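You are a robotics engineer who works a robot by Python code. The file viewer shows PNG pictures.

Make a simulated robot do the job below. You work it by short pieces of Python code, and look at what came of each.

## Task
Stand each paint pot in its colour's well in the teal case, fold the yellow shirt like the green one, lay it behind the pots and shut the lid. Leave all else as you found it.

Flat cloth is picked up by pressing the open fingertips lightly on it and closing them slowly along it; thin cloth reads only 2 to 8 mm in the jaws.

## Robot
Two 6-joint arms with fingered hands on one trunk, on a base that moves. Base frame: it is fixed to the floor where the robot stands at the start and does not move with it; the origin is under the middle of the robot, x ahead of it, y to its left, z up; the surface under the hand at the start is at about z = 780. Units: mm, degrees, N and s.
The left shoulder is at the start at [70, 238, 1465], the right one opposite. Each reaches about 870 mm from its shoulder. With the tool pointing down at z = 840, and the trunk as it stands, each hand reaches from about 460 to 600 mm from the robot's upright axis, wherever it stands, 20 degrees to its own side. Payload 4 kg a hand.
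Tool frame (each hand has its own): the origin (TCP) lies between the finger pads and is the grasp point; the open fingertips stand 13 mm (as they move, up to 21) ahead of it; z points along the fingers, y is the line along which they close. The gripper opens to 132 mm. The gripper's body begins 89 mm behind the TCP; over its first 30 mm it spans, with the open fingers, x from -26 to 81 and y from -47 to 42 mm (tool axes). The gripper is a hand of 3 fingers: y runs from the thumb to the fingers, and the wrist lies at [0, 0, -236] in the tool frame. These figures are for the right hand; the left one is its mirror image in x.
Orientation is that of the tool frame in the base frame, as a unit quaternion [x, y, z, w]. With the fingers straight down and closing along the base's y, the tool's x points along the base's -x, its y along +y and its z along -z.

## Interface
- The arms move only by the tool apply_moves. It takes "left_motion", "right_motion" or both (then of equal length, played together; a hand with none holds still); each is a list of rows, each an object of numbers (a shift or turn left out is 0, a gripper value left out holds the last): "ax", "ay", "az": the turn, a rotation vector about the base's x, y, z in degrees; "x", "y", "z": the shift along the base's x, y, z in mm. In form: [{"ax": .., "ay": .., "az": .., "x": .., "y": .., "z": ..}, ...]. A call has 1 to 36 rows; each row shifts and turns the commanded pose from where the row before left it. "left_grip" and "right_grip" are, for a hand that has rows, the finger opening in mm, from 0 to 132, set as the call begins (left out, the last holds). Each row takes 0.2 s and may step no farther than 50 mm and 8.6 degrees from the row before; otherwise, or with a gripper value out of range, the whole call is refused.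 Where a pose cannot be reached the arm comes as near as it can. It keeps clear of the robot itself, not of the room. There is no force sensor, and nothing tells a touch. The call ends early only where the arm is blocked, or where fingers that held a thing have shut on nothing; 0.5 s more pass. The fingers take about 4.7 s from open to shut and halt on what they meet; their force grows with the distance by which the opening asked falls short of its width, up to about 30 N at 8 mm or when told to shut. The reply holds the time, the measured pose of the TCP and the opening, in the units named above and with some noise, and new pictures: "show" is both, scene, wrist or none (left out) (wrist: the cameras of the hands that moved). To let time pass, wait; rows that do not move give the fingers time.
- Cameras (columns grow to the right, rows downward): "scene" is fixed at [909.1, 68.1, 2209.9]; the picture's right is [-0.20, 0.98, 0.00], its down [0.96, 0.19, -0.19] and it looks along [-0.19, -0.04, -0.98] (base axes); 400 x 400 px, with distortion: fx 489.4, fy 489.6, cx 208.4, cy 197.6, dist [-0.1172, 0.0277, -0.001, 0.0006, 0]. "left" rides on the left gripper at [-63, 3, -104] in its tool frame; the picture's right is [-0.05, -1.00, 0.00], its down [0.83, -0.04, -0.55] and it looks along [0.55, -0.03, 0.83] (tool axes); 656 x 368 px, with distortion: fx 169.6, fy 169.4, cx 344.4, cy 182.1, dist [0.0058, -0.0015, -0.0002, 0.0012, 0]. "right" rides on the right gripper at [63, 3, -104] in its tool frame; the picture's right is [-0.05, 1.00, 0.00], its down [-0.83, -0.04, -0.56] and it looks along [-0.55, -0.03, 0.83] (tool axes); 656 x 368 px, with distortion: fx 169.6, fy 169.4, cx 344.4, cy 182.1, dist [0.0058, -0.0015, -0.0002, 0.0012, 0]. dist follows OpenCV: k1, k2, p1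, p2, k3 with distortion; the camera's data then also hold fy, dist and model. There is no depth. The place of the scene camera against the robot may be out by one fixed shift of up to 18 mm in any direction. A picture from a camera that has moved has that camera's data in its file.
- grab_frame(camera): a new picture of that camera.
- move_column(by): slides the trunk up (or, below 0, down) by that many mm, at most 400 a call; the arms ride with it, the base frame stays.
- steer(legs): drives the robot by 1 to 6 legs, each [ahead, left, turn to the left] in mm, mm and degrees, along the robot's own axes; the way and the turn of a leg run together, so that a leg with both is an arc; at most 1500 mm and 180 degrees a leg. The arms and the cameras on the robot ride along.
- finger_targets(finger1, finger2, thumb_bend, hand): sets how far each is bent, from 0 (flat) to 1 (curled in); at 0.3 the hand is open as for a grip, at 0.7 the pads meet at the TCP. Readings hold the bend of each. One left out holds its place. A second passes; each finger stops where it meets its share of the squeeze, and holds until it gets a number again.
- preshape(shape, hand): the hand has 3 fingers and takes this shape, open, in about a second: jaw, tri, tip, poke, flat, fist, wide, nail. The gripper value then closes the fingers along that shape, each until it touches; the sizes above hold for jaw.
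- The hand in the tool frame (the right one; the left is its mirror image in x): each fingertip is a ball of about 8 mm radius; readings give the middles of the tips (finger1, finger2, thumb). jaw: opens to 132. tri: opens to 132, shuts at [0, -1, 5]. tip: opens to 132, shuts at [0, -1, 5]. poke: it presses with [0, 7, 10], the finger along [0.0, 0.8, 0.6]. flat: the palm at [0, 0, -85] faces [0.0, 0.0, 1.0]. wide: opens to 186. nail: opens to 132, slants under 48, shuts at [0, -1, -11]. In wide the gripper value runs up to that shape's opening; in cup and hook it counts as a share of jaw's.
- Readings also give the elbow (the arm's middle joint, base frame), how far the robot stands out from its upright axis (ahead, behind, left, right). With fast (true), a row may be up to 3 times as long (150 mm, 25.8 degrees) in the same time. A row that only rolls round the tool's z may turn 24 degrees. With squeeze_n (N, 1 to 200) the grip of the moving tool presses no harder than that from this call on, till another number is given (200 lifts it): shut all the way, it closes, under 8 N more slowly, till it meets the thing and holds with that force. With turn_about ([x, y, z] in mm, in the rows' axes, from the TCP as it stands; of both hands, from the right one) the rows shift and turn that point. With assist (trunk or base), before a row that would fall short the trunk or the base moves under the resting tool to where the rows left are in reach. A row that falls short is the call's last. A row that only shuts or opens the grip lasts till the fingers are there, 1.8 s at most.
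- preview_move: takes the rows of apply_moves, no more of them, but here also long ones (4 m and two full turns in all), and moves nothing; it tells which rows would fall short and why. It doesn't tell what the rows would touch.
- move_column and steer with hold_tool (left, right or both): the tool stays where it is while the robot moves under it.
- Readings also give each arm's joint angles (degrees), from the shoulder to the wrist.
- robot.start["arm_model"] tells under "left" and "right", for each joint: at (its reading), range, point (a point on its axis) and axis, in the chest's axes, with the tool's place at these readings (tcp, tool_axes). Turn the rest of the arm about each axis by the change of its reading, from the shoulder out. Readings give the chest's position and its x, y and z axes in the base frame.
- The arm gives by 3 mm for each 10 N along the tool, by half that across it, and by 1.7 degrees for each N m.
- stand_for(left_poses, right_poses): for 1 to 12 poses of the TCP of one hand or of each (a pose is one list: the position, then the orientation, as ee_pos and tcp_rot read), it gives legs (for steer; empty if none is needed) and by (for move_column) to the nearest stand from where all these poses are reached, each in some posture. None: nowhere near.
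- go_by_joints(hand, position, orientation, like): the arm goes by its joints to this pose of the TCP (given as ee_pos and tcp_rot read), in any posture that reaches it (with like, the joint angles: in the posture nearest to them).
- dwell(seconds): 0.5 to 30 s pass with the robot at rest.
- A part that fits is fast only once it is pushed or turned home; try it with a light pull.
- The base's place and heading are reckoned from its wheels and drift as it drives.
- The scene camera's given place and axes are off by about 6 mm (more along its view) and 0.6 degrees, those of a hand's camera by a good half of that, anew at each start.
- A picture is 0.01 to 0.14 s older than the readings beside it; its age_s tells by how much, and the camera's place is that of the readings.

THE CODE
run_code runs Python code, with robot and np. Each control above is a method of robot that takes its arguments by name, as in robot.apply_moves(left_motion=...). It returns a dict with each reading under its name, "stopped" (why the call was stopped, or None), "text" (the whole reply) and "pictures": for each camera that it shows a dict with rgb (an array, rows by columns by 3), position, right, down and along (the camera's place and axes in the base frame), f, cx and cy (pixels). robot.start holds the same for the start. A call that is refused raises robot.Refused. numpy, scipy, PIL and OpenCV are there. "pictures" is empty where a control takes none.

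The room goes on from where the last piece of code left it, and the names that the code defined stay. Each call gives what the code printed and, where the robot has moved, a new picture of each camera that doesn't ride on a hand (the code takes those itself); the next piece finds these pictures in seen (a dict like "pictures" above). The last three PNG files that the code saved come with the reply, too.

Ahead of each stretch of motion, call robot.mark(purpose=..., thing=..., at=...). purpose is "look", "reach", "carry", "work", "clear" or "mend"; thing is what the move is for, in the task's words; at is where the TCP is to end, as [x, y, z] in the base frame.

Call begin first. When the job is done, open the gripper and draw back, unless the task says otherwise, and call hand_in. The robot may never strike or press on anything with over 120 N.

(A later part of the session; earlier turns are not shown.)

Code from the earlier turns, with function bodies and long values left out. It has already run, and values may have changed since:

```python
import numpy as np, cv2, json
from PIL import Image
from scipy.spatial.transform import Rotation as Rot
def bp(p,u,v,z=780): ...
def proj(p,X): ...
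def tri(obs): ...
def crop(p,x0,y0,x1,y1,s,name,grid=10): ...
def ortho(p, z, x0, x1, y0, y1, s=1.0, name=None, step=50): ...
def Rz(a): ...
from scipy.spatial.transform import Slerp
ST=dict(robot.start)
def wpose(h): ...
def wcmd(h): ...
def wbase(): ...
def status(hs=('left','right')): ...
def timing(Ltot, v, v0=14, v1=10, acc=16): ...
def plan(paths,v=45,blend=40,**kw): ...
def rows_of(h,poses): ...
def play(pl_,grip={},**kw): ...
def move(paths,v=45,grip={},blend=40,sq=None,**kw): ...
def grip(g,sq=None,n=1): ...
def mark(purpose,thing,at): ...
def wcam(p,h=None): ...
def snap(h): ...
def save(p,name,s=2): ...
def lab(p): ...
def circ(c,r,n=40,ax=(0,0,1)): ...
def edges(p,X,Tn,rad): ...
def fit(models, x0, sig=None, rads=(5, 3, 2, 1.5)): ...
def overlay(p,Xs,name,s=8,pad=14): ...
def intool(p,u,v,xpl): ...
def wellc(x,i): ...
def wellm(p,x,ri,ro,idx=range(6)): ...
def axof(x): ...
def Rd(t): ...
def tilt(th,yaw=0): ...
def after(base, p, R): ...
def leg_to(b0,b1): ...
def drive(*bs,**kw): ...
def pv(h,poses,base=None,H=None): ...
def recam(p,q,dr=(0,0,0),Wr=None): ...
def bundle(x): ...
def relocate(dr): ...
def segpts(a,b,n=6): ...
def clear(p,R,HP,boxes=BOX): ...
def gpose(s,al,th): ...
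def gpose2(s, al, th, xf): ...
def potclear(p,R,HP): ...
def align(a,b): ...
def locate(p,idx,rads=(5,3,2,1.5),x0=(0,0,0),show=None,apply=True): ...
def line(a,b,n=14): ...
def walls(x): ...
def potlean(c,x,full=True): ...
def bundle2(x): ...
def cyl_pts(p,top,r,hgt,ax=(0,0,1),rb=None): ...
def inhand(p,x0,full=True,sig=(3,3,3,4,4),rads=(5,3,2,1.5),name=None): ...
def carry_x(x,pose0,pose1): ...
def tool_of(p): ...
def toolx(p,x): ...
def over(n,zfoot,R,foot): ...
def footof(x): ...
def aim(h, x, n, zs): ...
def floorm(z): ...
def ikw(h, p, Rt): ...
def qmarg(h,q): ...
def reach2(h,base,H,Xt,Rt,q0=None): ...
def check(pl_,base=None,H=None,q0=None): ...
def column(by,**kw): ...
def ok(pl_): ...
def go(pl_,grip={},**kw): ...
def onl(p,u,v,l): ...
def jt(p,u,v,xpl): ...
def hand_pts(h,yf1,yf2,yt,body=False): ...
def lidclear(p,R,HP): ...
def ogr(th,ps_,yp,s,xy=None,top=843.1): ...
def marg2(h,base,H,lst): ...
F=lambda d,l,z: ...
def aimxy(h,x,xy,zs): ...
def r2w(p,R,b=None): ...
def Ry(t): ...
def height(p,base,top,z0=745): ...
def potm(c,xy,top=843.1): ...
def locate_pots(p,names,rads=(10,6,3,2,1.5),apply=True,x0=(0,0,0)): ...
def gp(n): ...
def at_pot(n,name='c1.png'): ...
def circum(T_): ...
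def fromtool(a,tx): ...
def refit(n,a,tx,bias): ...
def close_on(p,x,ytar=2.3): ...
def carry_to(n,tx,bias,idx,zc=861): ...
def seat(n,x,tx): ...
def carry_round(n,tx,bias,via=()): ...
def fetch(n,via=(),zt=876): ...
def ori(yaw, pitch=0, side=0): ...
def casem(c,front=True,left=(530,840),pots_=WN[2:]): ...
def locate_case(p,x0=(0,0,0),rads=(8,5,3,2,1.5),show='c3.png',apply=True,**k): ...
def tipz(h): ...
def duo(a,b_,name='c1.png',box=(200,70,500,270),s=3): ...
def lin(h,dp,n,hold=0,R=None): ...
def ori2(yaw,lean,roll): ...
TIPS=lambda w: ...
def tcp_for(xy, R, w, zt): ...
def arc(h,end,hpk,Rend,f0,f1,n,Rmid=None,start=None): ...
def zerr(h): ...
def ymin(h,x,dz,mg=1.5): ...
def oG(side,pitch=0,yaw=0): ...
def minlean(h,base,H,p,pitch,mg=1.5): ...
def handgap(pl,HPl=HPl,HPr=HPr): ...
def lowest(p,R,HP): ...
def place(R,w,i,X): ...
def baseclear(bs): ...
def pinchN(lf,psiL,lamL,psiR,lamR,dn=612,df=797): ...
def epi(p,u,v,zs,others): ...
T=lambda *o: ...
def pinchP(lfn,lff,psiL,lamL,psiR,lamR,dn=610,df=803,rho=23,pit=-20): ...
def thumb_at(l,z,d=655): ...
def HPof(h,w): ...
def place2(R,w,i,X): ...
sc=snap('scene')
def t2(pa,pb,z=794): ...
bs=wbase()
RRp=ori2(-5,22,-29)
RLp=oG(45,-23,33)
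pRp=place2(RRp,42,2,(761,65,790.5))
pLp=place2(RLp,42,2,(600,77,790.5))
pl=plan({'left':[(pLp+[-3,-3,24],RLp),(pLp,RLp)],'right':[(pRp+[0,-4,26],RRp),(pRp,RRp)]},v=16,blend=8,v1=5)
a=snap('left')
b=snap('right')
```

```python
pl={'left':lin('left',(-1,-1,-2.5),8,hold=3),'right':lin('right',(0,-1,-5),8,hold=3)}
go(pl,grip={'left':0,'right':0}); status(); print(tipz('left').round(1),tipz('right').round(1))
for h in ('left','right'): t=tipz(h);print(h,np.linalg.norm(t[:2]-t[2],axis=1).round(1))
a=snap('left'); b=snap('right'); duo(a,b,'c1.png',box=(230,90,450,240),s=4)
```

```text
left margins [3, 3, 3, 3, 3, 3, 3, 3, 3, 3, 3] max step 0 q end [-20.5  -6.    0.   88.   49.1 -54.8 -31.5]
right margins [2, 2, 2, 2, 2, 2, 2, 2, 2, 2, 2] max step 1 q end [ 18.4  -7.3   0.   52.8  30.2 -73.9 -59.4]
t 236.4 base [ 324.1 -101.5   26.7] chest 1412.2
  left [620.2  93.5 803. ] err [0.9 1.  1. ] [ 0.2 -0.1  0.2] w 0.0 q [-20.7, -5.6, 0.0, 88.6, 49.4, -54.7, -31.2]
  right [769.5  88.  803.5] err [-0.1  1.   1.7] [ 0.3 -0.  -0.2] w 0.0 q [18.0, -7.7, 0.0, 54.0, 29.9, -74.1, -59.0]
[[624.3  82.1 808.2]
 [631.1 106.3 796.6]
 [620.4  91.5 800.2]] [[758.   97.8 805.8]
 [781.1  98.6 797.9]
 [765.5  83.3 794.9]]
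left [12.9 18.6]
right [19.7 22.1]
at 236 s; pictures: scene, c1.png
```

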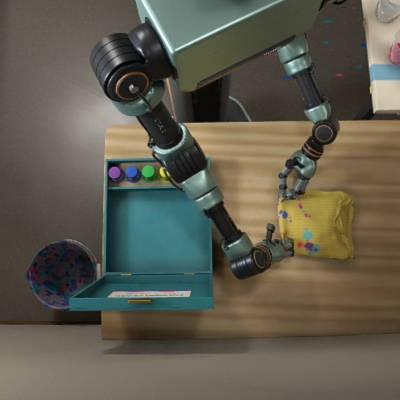

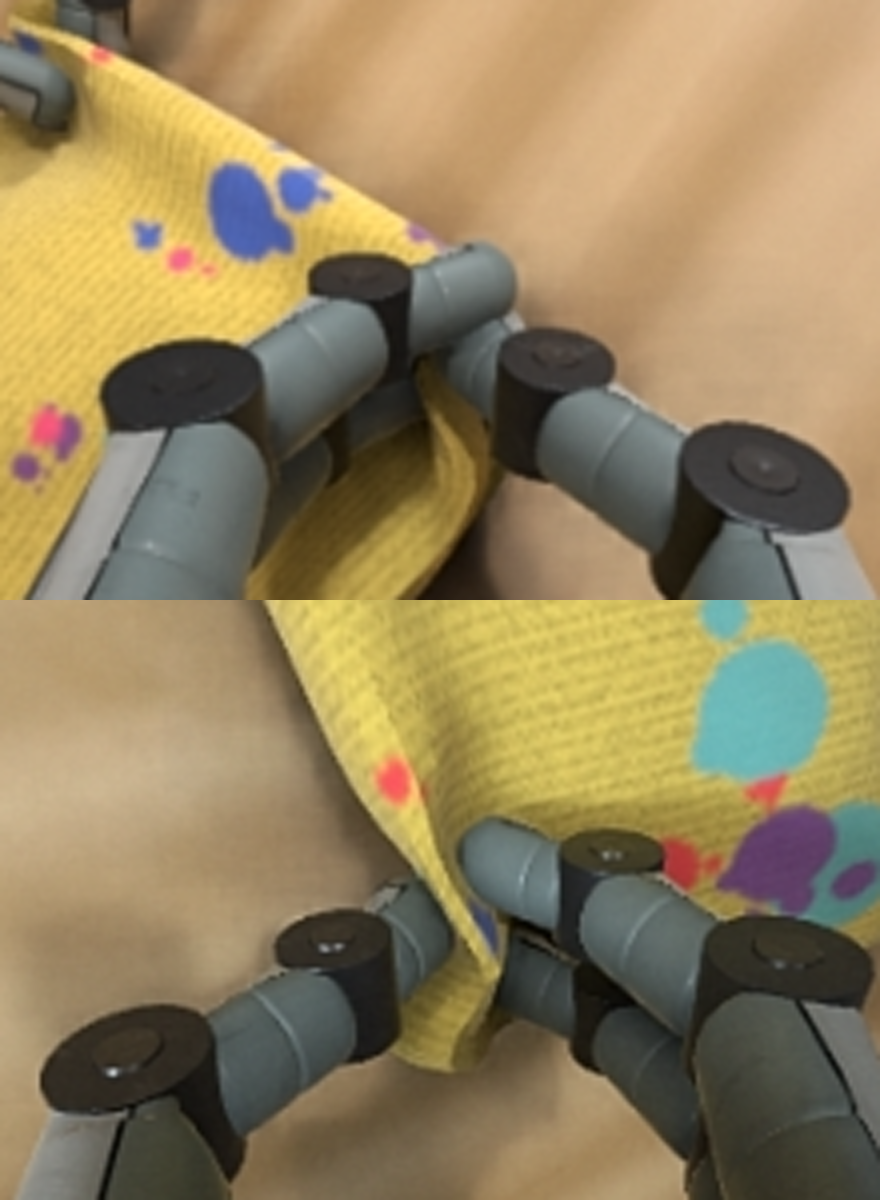

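```python
def rob(x,y,z,R,bs=None):
    bs=wbase() if bs is None else bs;return (Rz(bs[2])@np.array([x,y,z],float)+[bs[0],bs[1],0],Rz(bs[2])@R)
def mix(Ra,Rb,t): return Slerp([0,1],Rot.from_matrix([Ra,Rb]))(t).as_matrix()
RLc=oG(73,-12,10);RRc=ori2(-10,0,-60)
hL=rob(378,12,1118,RLc);hR=rob(525,12,1118,RRc)
for h,t in (('left',hL),('right',hR)): print(h,t[0].round(),reach2(h,wbase(),1412,*t))
pl0,Rl0=wcmd('left');pr0,Rr0=wcmd('right')
WL=[(pl0+[2,4,55],mix(Rl0,hL[1],0.15)),(pl0+[10,6,150],mix(Rl0,hL[1],0.5)),(pl0+[22,-2,240],mix(Rl0,hL[1],0.8)),hL]
WR=[(pr0+[2,4,55],mix(Rr0,hR[1],0.15)),(pr0+[9,14,150],mix(Rr0,hR[1],0.5)),(pr0+[16,34,240],mix(Rr0,hR[1],0.8)),hR]
full=plan({'left':WL,'right':WR},v=28,blend=40);check(full);print(ok(full))
HL0=HPof('left',0);HR0=HPof('right',0)
print(handgap(full,HL0,HR0),[int(np.linalg.norm(p[0]-q[0])) for p,q in zip(full['left'],full['right'])],[int(lidclear(p,R,HR0)[0]) for p,R in full['right']])
mark('carry','yellow shirt',(787,-190,850))
go(plan({'left':WL[:1],'right':WR[:1]},v=16,v0=7,v1=10)); status()
for h in ('left','right'): t=tipz(h);print(h,np.linalg.norm(t[:2]-t[2],axis=1).round(1))
a=snap('left'); b=snap('right'); duo(a,b,'c1.png',box=(150,20,500,270),s=2.6)
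```

```text
left [ 656.   79. 1118.] (array([-14.3,  -2. ,   0. , 126.2,  67.8, -85.3,  12.2]), np.float64(6.987764586477863))
right [ 788.  145. 1118.] (array([ 17.5,  -9.3,   0. ,  99.3,  49.7, -96.5, -62.7]), np.float64(-0.2671923402776599))
left margins [3, 4, 5, 6, 7, 8, 9, 9, 10, 9, 8, 7, 7] max step 5 q end [-14.3  -2.    0.  126.2  67.8 -85.2  12.2]
right margins [2, 2, 2, 2, 2, 2, 2, 2, 2, 1, 1, 0, 0] max step 7 q end [ 17.5  -9.3   0.   99.3  49.7 -96.5 -62.8]
right hand would fall short: row 12, 13 (row 12: the arm would meet the robot's body; short by 6.0 mm and 1.0 degrees; the last pose is in reach with the trunk moved by 50.0 mm; with assist the robot looks for a place from which the rows are in reach)
left fingertips at the last pose, as now bent (base frame): [[622.0, 208.0, 1128.0], [630.0, 225.0, 1107.0], [619.0, 212.0, 1117.0]]
right fingertips at the last pose, as now bent (base frame): [[716.0, 311.0, 1121.0], [737.0, 324.0, 1124.0], [731.
False
[114, 113, 113, 113, 112, 112, 111, 110, 103, 95, 86, 79, 76] [150, 150, 150, 150, 149, 149, 148, 147, 147, 146, 146, 146, 146] [34, 32, 30, 28, 26, 25, 25, 26, 27, 30, 38, 46, 50]
left margins [3, 3, 4, 4, 5] max step 2 q end [-22.4  -4.4   0.   98.2  50.8 -62.5 -24.4]
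right margins [2, 2, 2, 2, 2] max step 4 q end [ 13.4  -7.5   0.   68.8  32.  -81.6 -59.3]
t 237.9 base [ 324.1 -101.6   26.7] chest 1412.1
  left [621.   97.4 856.7] err [-0.2  0.9 -0.3] [-0.   0.1  0.1] w 0.0 q [-22.5, -3.8, 0.0, 98.7, 51.2, -62.5, -24.1]
  right [771.4  92.1 857.1] err [-0.3  1.1  0.3] [-0.1  0.1  0.1] w 0.0 q [13.4, -8.0, 0.0, 69.2, 31.4, -81.8, -59.1]
left [12.9 18.6]
right [20.  22.5]
at 238 s; pictures: scene, c1.png
```

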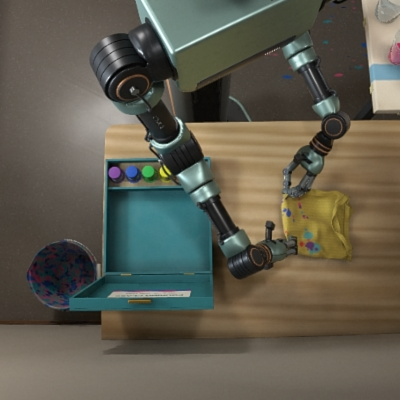

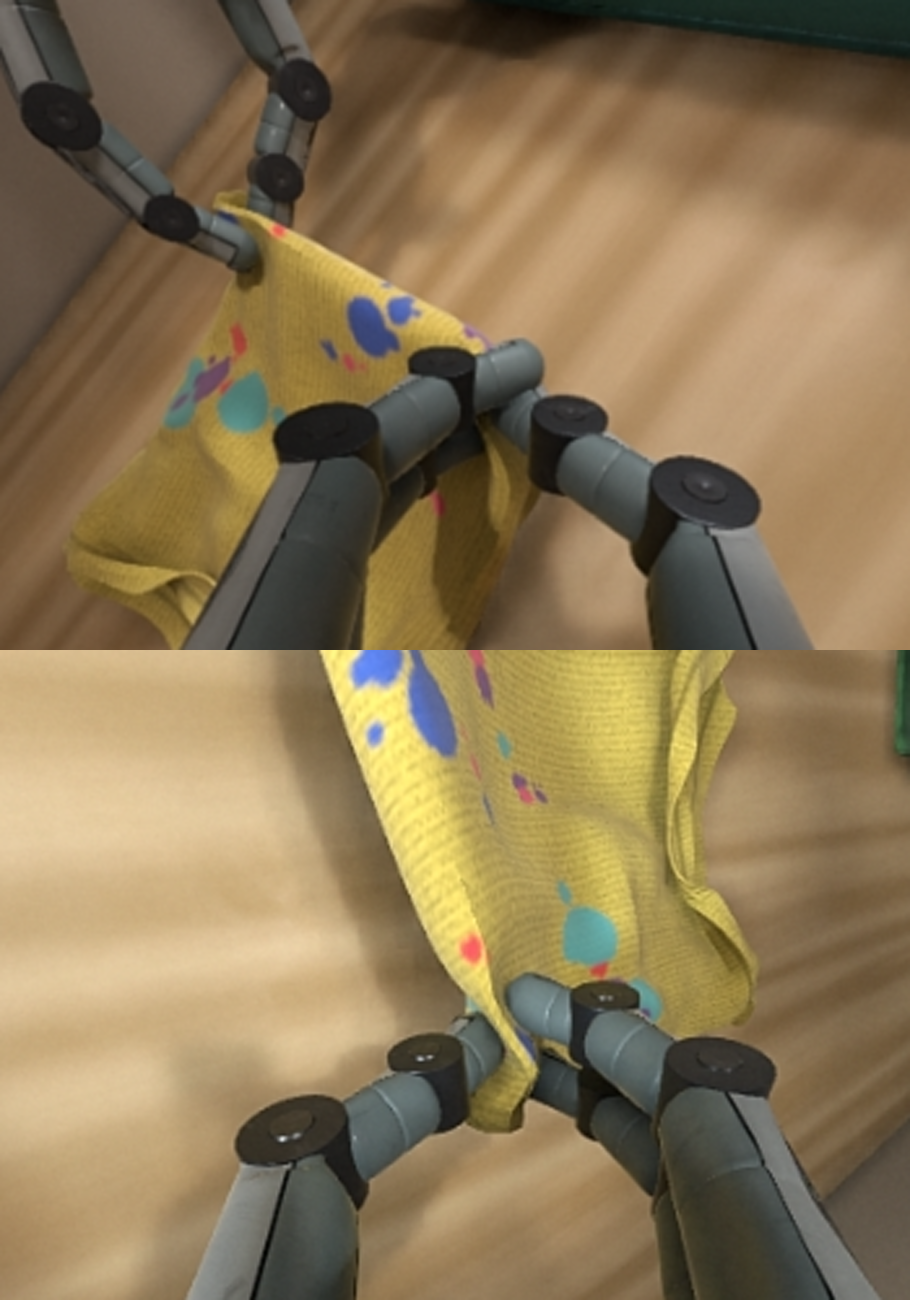

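```python
hL=rob(372,-2,1118,RLc);hR=rob(520,-2,1118,RRc)
WL=[(pl0+[10,6,150],mix(Rl0,hL[1],0.5)),(pl0+[22,-8,240],mix(Rl0,hL[1],0.8)),hL]
WR=[(pr0+[9,12,150],mix(Rr0,hR[1],0.5)),(pr0+[16,28,240],mix(Rr0,hR[1],0.8)),hR]
pl=plan({'left':WL,'right':WR},v=28,blend=40)
print([int(np.linalg.norm(p[0]-q[0])) for p,q in zip(pl['left'],pl['right'])],[int(lidclear(p,R,HR0)[0]) for p,R in pl['right']])
go(pl); status()
for h in ('left','right'): t=tipz(h);print(h,np.linalg.norm(t[:2]-t[2],axis=1).round(1))
sc=snap('scene'); crop(sc,200,130,400,330,5,'c1.png')
a=snap('left'); b=snap('right'); Image.fromarray(np.vstack([cv2.resize(a['rgb'],None,fx=1.5,fy=1.5),cv2.resize(b['rgb'],None,fx=1.5,fy=1.5)])).save('c2.png')
```

```text
[150, 149, 149, 148, 148, 147, 146, 146, 146, 147, 148] [30, 27, 25, 23, 23, 23, 23, 25, 29, 36, 40]
left margins [5, 6, 7, 8, 9, 9, 8, 7, 5, 3, 2] max step 3 q end [-15.5  -7.3   0.  127.   63.8 -88.   10.5]
right margins [2, 2, 2, 3, 3, 3, 3, 3, 3, 2, 2] max step 5 q end [ 16.7  -6.7   0.  100.8  52.3 -96.7 -62. ]
t 241.0 base [ 324.1 -101.5   26.7] chest 1412.1
  left [ 658.2   65.6 1117.8] err [ 0.8  1.9 -0.2] [0.  0.  0.1] w 0.0 q [-15.4, -5.8, 0.0, 127.4, 64.9, -87.2, 11.1]
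  right [ 789.1  130.9 1118.4] err [-0.5  0.7  0.4] [-0.1  0.4 -0.1] w 0.0 q [16.7, -7.5, 0.0, 101.3, 51.6, -97.1, -61.5]
left [12.4 17.5]
right [19.2 21.1]
at 242 s; pictures: scene, c1.png, c2.png
```

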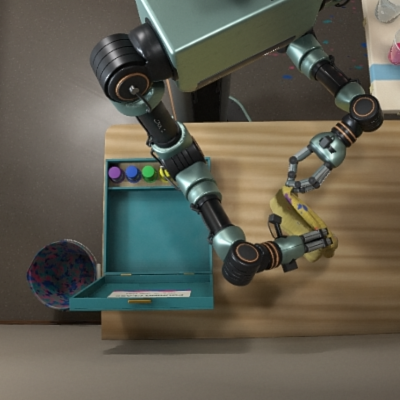

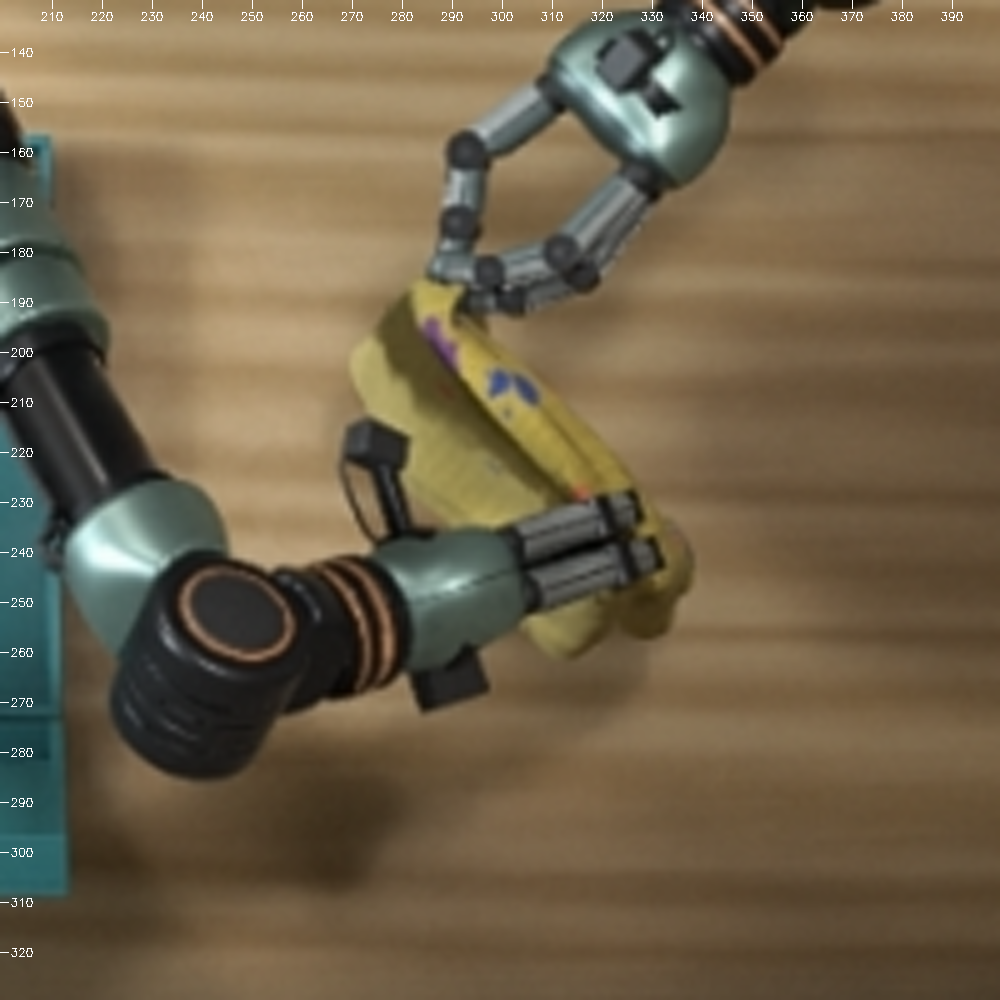

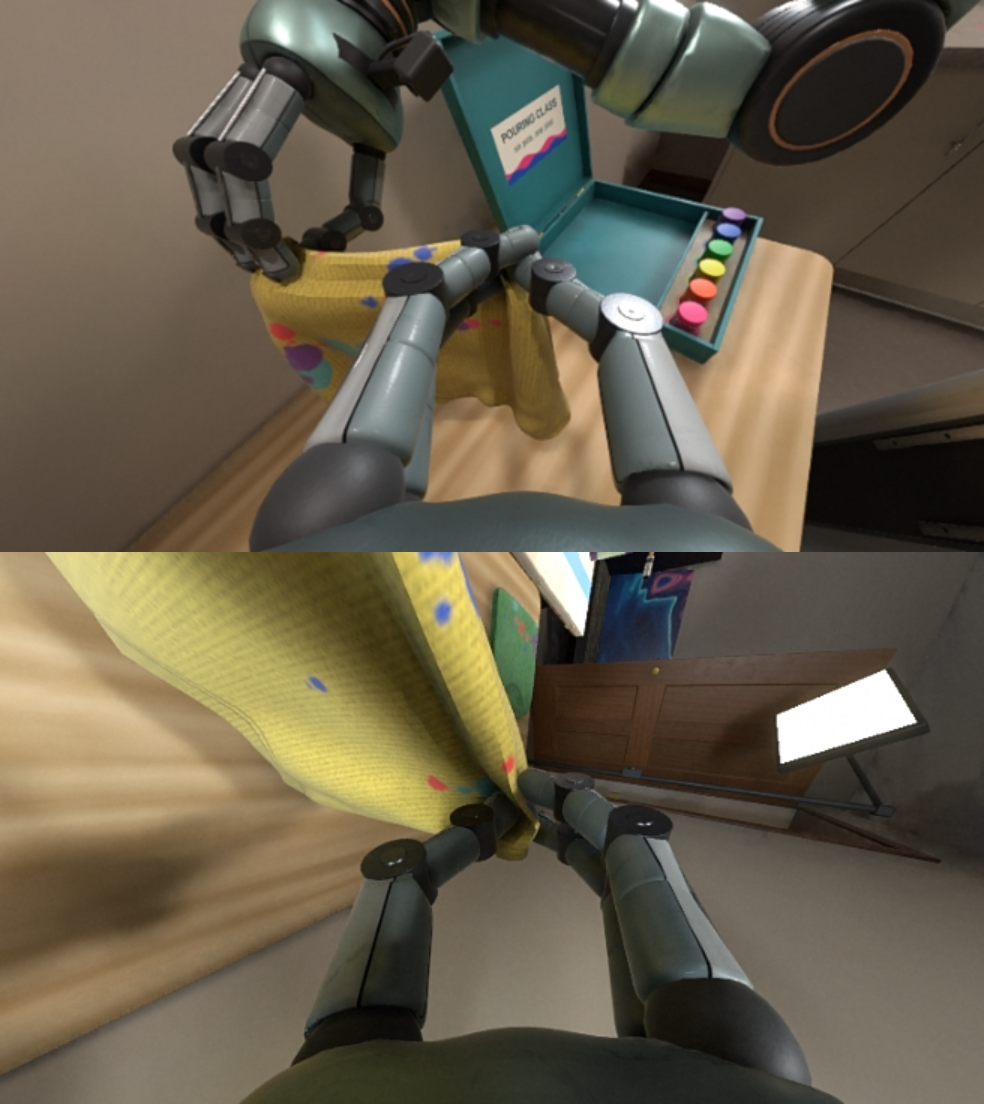

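```python
ca=locate_case(a,apply=False,show='c3.png')
def ride(b1,n=12,b0=None):
    b0=wbase() if b0 is None else np.array(b0,float);lg=leg_to(b0,b1);out=[]
    for t in np.linspace(0,1,n+1):
        th=np.radians(lg[2]*t);V=np.eye(2)*t if abs(lg[2])<1e-3 else np.array([[np.sin(th),-(1-np.cos(th))],[1-np.cos(th),np.sin(th)]])/np.radians(lg[2])
        u=V@lg[:2];w=Rz(b0[2])@np.r_[u,0];out.append((b0[0]+w[0],b0[1]+w[1],b0[2]+lg[2]*t))
    return out
def rel(h):
    bs=wbase();p,R=wpose(h);return Rz(bs[2]).T@(p-[bs[0],bs[1],0]),Rz(bs[2]).T@R
HRb=HR0.copy();HRb[-3,3]=80
for B1_ in ((135,-190,0),(135,-150,5),(150,-130,8)):
    path=ride(B1_)+ride((135,-492,0),b0=B1_)
    pr_,Rr_=rel('right')
    print(B1_,[int(lidclear(*rob(*pr_,Rr_,bs),HRb)[0]) for bs in path],[baseclear(bs)[0] for bs in path])
```

```text
drift [1.27, -5.68, -0.03] 0.197
(135, -190, 0) [31, 25, 32, 45, 59, 75, 93, 111, 131, 152, 174, 197, 221, 221, 221, 221, 222, 225, 225, 225, 225, 225, 225, 225, 226, 230] [55, 53, 49, 45, 39, 32, 24, 17, 15, 17, 25, 36, 52, 52, 42, 37, 35, 35, 35, 35, 35, 35, 35, 35, 35, 35]
(135, -150, 5) [31, 29, 34, 46, 61, 76, 92, 109, 127, 146, 165, 185, 206, 206, 206, 206, 206, 207, 209, 215, 222, 222, 223, 223, 225, 230] [55, 57, 57, 57, 56, 54, 52, 48, 47, 48, 53, 61, 71, 71, 53, 38, 28, 24, 26, 28, 30, 31, 32, 33, 34, 35]
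(150, -130, 8) [31, 30, 35, 44, 57, 71, 85, 100, 116, 132, 149, 166, 184, 184, 184, 186, 187, 190, 192, 197, 208, 216, 217, 220, 222, 230] [55, 58, 61, 62, 64, 64, 64, 63, 62, 62, 65, 70, 77, 77, 53, 33, 18, 10, 10, 15, 19, 23, 27, 30, 33, 35]
at 242 s; pictures: c3.png
```

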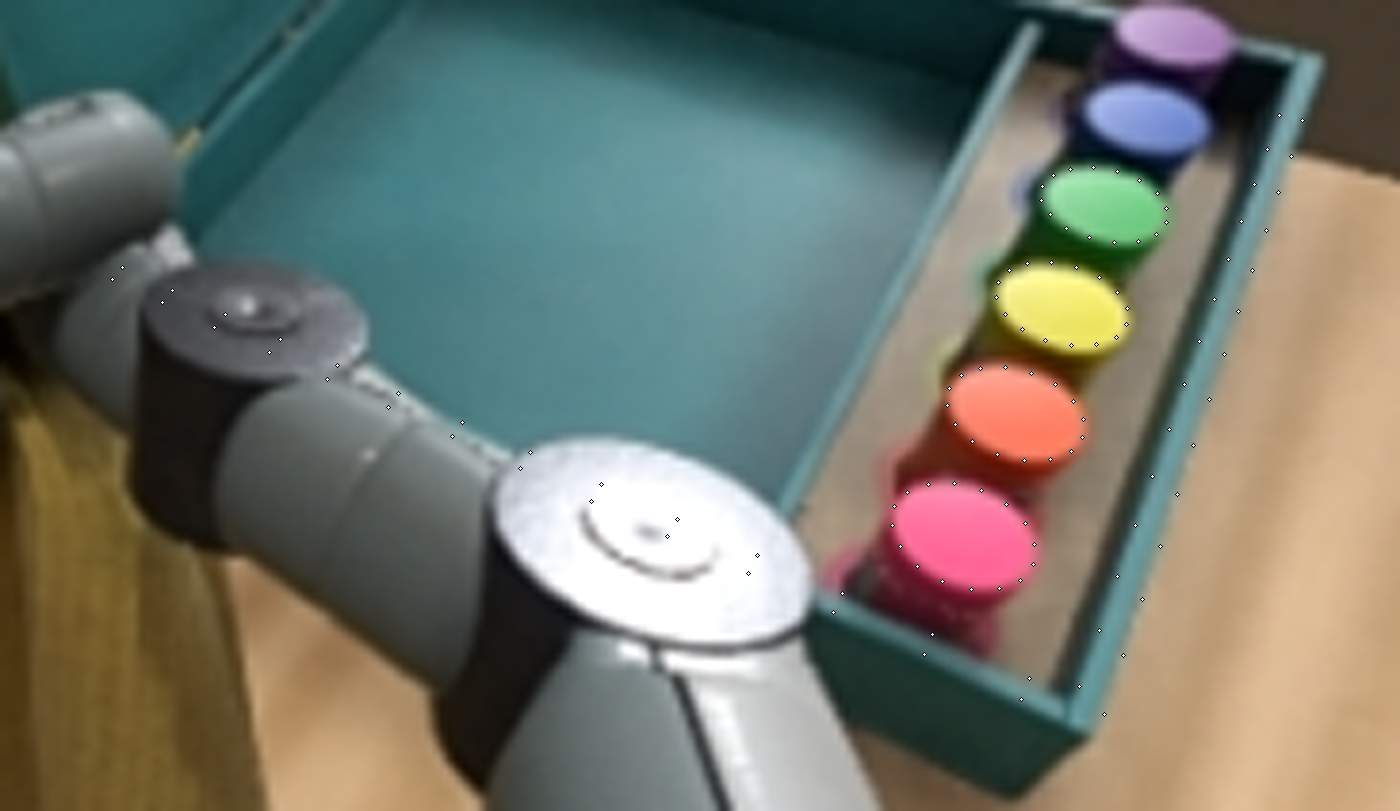

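```python
ca=locate_case(a,apply=True,show=None);print(wbase())
B1_=(128,-140,1);B2b=(130,-490,0)
path=ride(B1_)+ride(B2b,b0=B1_);pr_,Rr_=rel('right')
print(min(int(lidclear(*rob(*pr_,Rr_,bs),HRb)[0]) for bs in path),min(baseclear(bs)[0] for bs in path))
drive(B1_,B2b); status()
for h in ('left','right'): t=tipz(h);print(h,np.linalg.norm(t[:2]-t[2],axis=1).round(1))
sc=snap('scene'); crop(sc,0,60,260,330,4,'c1.png')
a=snap('left'); b=snap('right'); Image.fromarray(np.vstack([cv2.resize(a['rgb'],None,fx=1.5,fy=1.5),cv2.resize(b['rgb'],None,fx=1.5,fy=1.5)])).save('c2.png')
```

```text
drift [1.27, -5.68, -0.03] 0.197
[ 325.5 -107.1   26.7]
26 39
[[-201.3, 15.3, -25.66], [-1.1, -350.0, -1.0]] 
t 246.2 base [ 126.2 -483.9   -1. ] chest 1412.1
  left [ 501.1 -488.4 1117.7] err [0. 0. 0.] [0. 0. 0.] w 0.0 q [-15.5, -5.8, 0.0, 127.4, 64.9, -87.3, 11.0]
  right [ 647.9 -490.8 1118.1] err [0. 0. 0.] [0. 0. 0.] w 0.0 q [16.6, -7.5, 0.0, 101.3, 51.5, -97.1, -61.8]
left [12.4 17.5]
right [19.5 21.1]
at 248 s; pictures: scene, c1.png, c2.png
```

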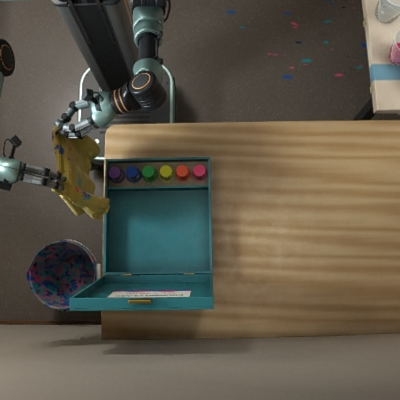

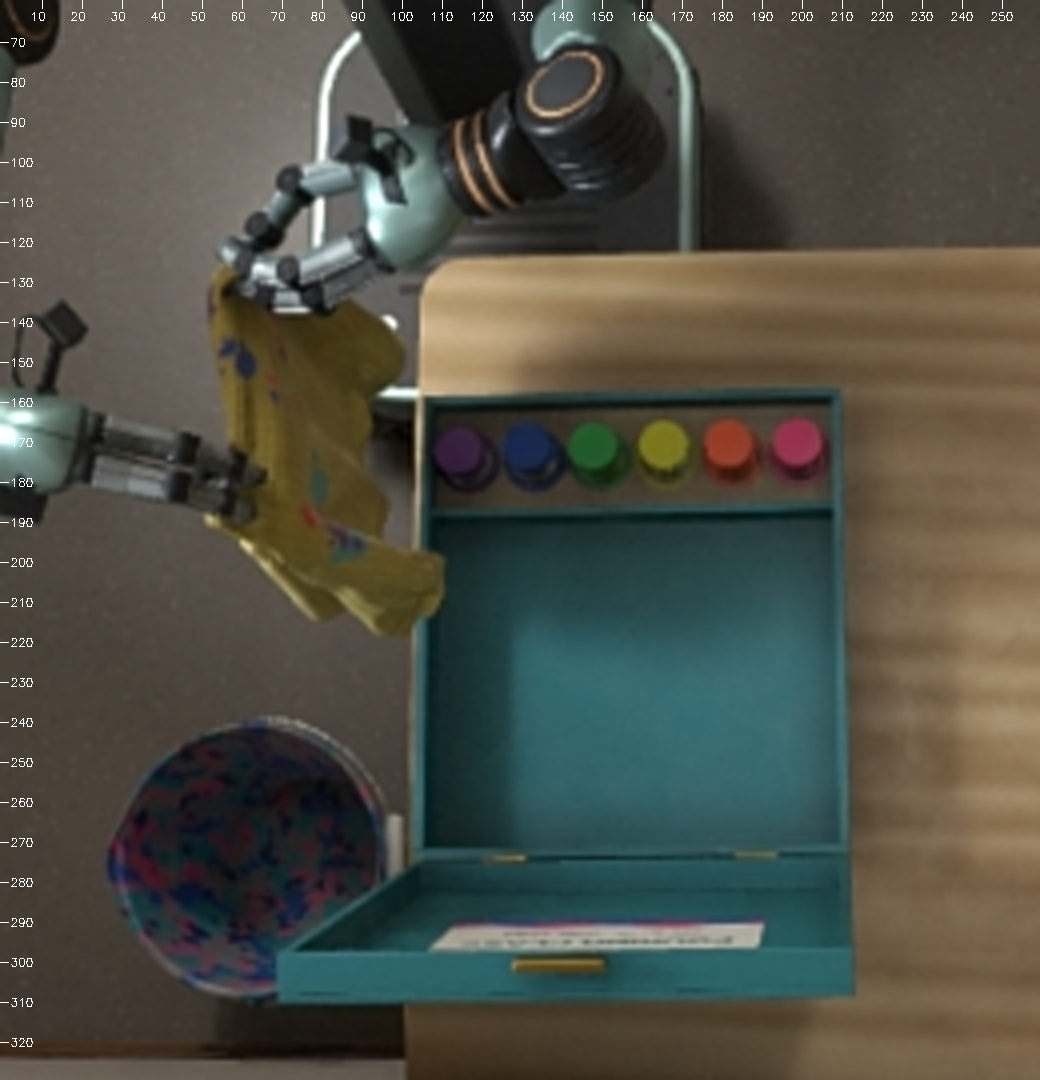

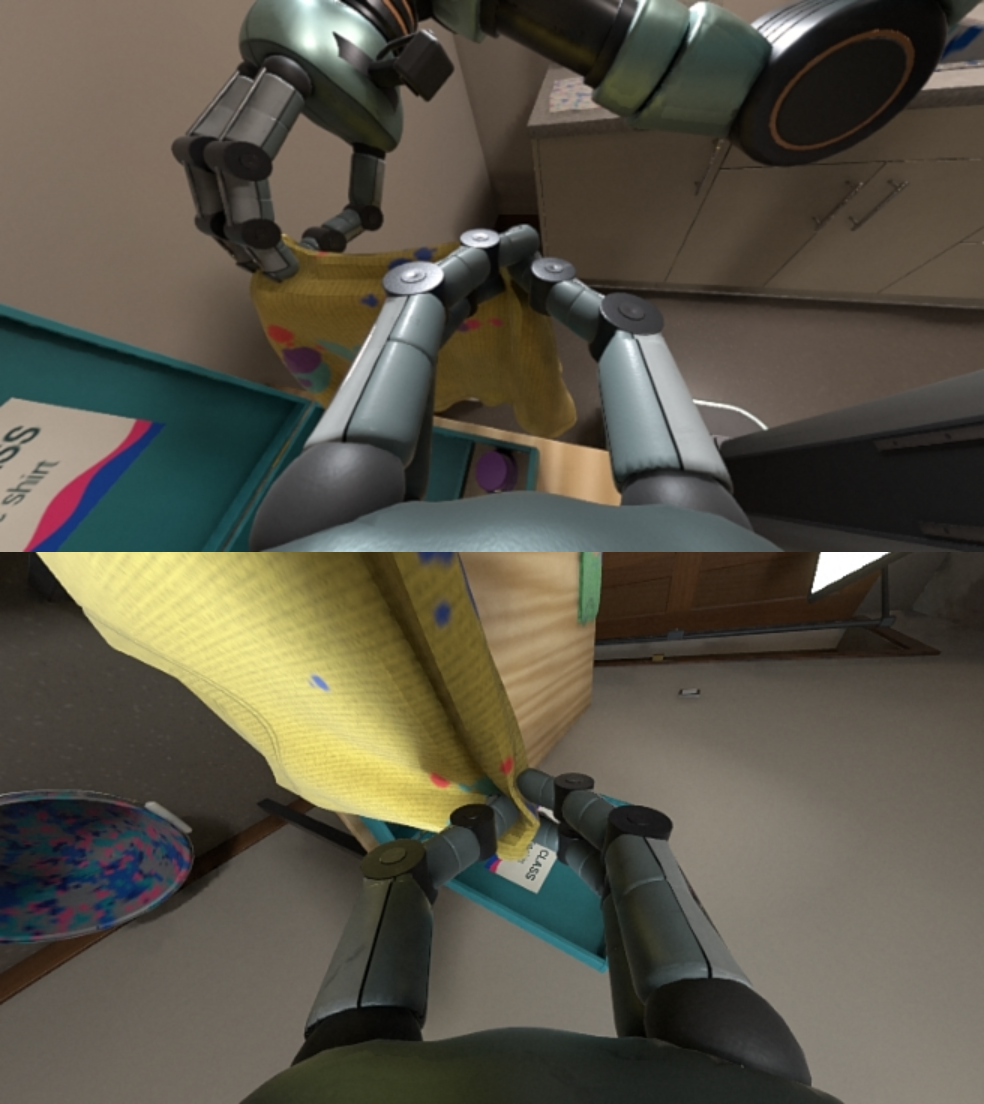

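```python
for n,(u,v) in dict(farhem=(110,205),farhem2=(97,218),farneck=(81,214),nearhem=(100,148),mid=(96,190),mid2=(92,165)).items(): print(n,[bp(sc,u,v,z)[:2].round(0).tolist() for z in (885,905,930)])
print('table edge',bp(sc,103,180,781).round(),bp(sc,101.5,250,781).round())
print('tips in scene',proj(sc,tipz('right')).round(1).tolist(),proj(sc,tipz('left')).round(1).tolist())
crop(sc,35,110,125,230,9,'c1.png')
i=a['rgb'].copy()
for X in [(d,l,835) for d in (512.4,600,700,856) for l in (-442,-435)]+[(558,-410,851)]:
    u,v=proj(a,X)[0];cv2.circle(i,(int(round(u)),int(round(v))),1,(255,0,0),-1)
crop(dict(rgb=i),170,230,420,368,4.5,'c2.png')
```

```text
farhem [[661.0, -416.0], [665.0, -412.0], [669.0, -407.0]]
farhem2 [[697.0, -452.0], [701.0, -448.0], [704.0, -442.0]]
farneck [[685.0, -498.0], [688.0, -493.0], [692.0, -487.0]]
nearhem [[492.0, -448.0], [499.0, -444.0], [506.0, -438.0]]
mid [[617.0, -457.0], [621.0, -452.0], [626.0, -446.0]]
mid2 [[543.0, -470.0], [548.0, -465.0], [555.0, -459.0]]
table edge [ 564. -460.  781.] [ 779. -461.  781.]
tips in scene [[63.7, 178.8], [61.4, 188.4], [60.3, 184.0]] [[59.1, 122.5], [64.0, 131.3], [62.1, 124.4]]
at 248 s; pictures: c1.png, c2.png
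```

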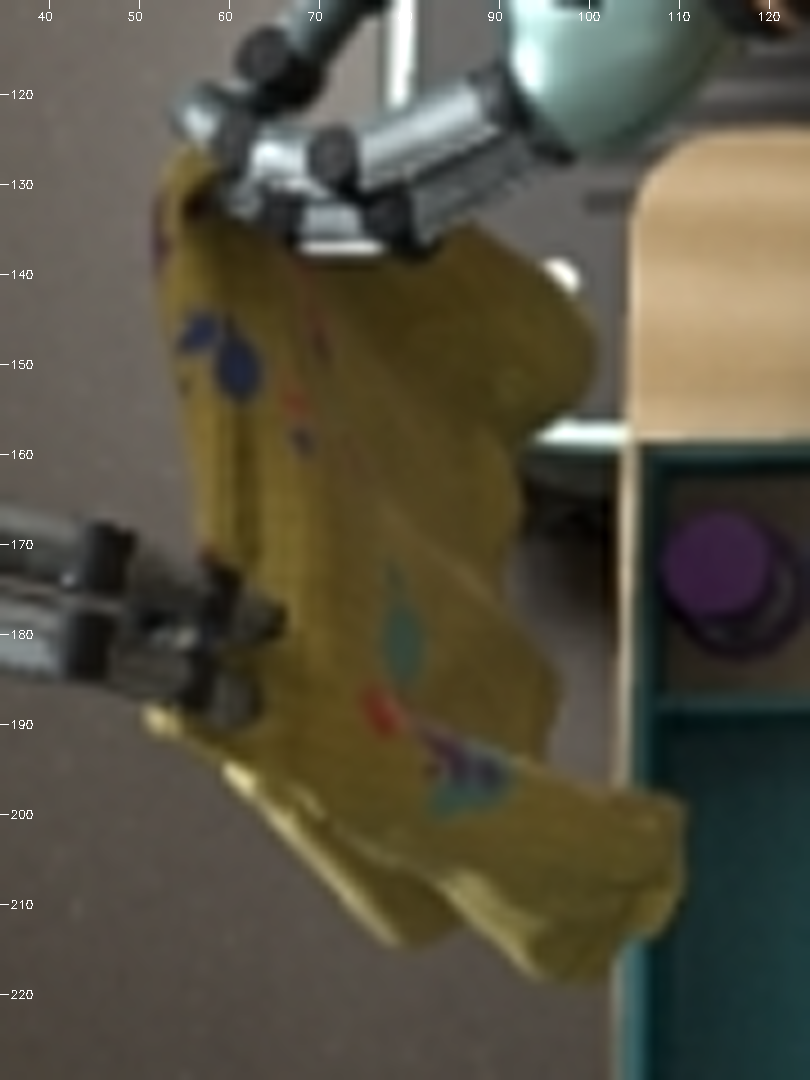

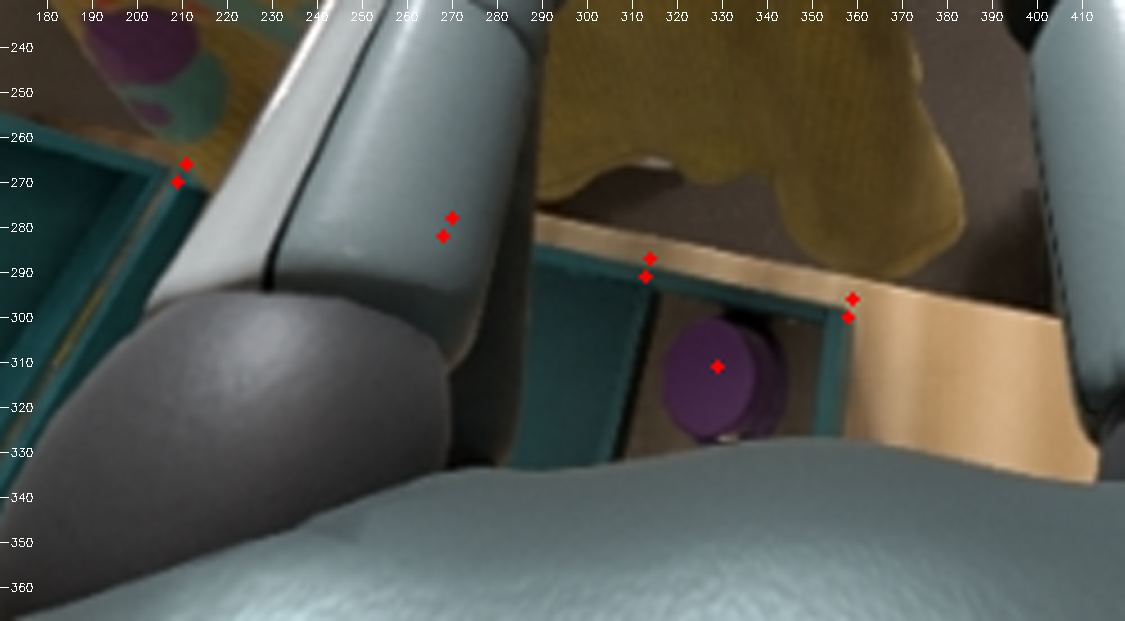

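```python
drive((132,-546,0)); bs=wbase();print(bs,baseclear(bs))
RRd=ori2(-14,0,-58);RLd=oG(72,-14,12)
l0=wpose('right')[0][1]
pl=plan({'left':[((644,l0,1118),RLd)],'right':[((791,l0,1118),RRd)]},v=30,v0=10,v1=8)
go(pl); status()
sc=snap('scene'); crop(sc,0,100,220,330,4.5,'c1.png')
a=snap('left'); b=snap('right'); Image.fromarray(np.vstack([cv2.resize(a['rgb'],None,fx=1.5,fy=1.5),cv2.resize(b['rgb'],None,fx=1.5,fy=1.5)])).save('c2.png')
print(ST['trunk travel left (down, up)'],ST['left_elbow'],ST['right_elbow'])
```

```text
[[6.4, -62.0, 1.04]] 
[ 133.6 -545.5    0.3] [38, 765, 311]
left margins [2, 3, 3, 3, 4, 4, 4] max step 4 q end [  7.6  -4.9   0.  103.9  62.9 -83.2  10.6]
right margins [3, 3, 3, 4, 4, 4, 4] max step 7 q end [ 39.4  -4.9   0.   66.2  50.8 -85.2 -67.9]
t 253.1 base [ 133.5 -545.2    0.3] chest 1412.1
  left [ 644.  -542.1 1118.4] err [0.  3.4 0.4] [-0.4 -0.1 -0. ] w 0.0 q [7.1, -4.1, 0.0, 105.0, 64.0, -83.0, 10.8]
  right [ 790.7 -542.7 1118.8] err [-0.3  2.8  0.8] [0. 0. 0.] w 0.0 q [38.8, -5.4, 0.0, 68.1, 50.3, -85.7, -67.1]
[-858.0, 82.0] [334.0, -265.0, 1099.0] [580.0, -641.0, 1182.0]
at 254 s; pictures: scene, c1.png, c2.png
```

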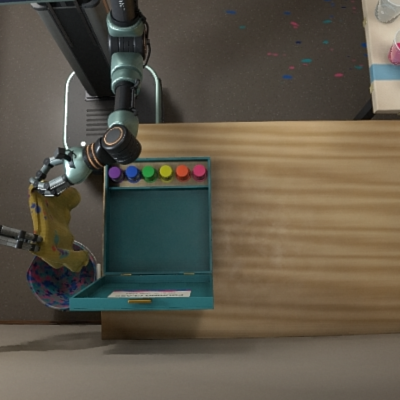

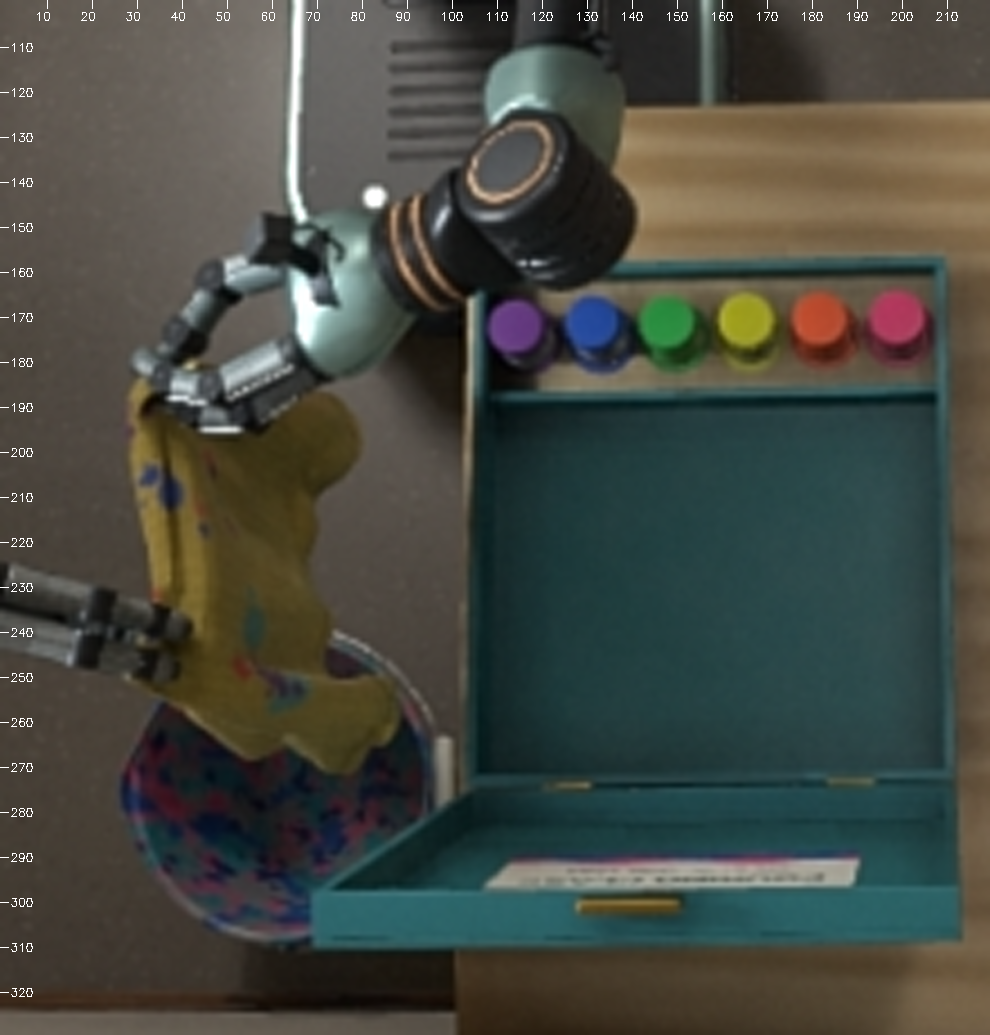

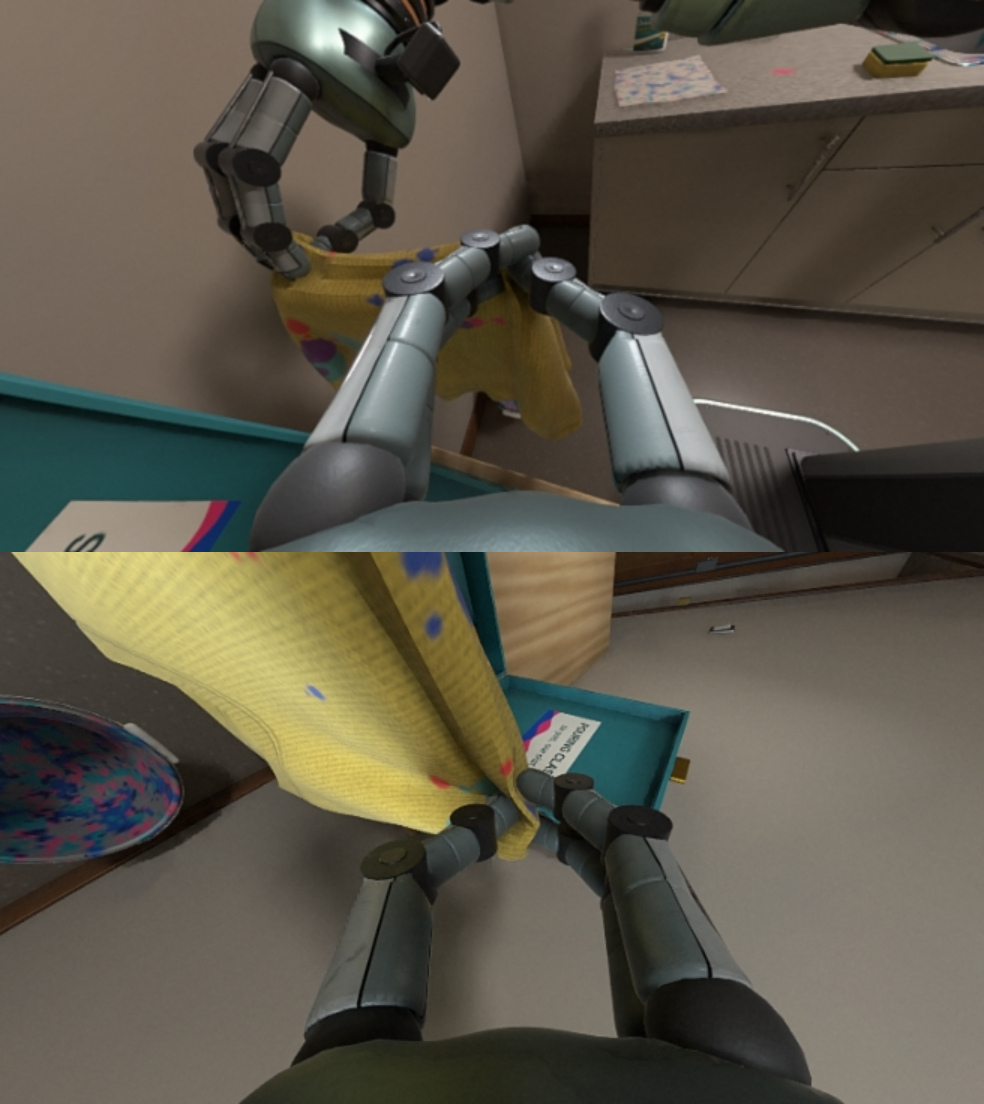

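```python
print([bp(sc,u,v,905)[:2].round() for u,v in ((87,256),(73,271),(79,196),(70,187))])
column(-200); status()
sc=snap('scene'); crop(sc,0,100,220,330,4.5,'c1.png')
a=snap('left'); b=snap('right'); Image.fromarray(np.vstack([cv2.resize(a['rgb'],None,fx=1.5,fy=1.5),cv2.resize(b['rgb'],None,fx=1.5,fy=1.5)])).save('c2.png')
for h,HP in (('left',HL0),('right',HR0)):
    p,R=wpose(h);print(h,[int(lowest(p,R,HP))],[int(clear(p+[0,dl,0],R,HP)) for dl in range(0,320,40)],[int(lidclear(p+[0,dl,0],R,HP)[0]) for dl in range(0,320,60)])
```

```text
[array([ 806., -474.]), array([ 846., -512.]), array([ 637., -500.]), array([ 611., -527.])]
t 257.0 base [ 133.6 -545.2    0.3] chest 1212.3
  left [ 643.3 -542.3  919.1] err [0. 0. 0.] [0. 0. 0.] w 0.0 q [7.1, -4.2, 0.0, 105.1, 63.8, -83.0, 10.8]
  right [ 790.3 -542.8  919.7] err [0. 0. 0.] [0. 0. 0.] w 0.0 q [38.8, -5.4, 0.0, 68.2, 50.3, -85.7, -67.0]
left [900] [82, 78, 66, 65, 82, 82, 84, 84] [195, 190, 190, 190, 190, 190]
right [898] [116, 87, 68, 66, 61, 70, 85, 85] [107, 66, 56, 56, 56, 56]
at 259 s; pictures: scene, c1.png, c2.png
```

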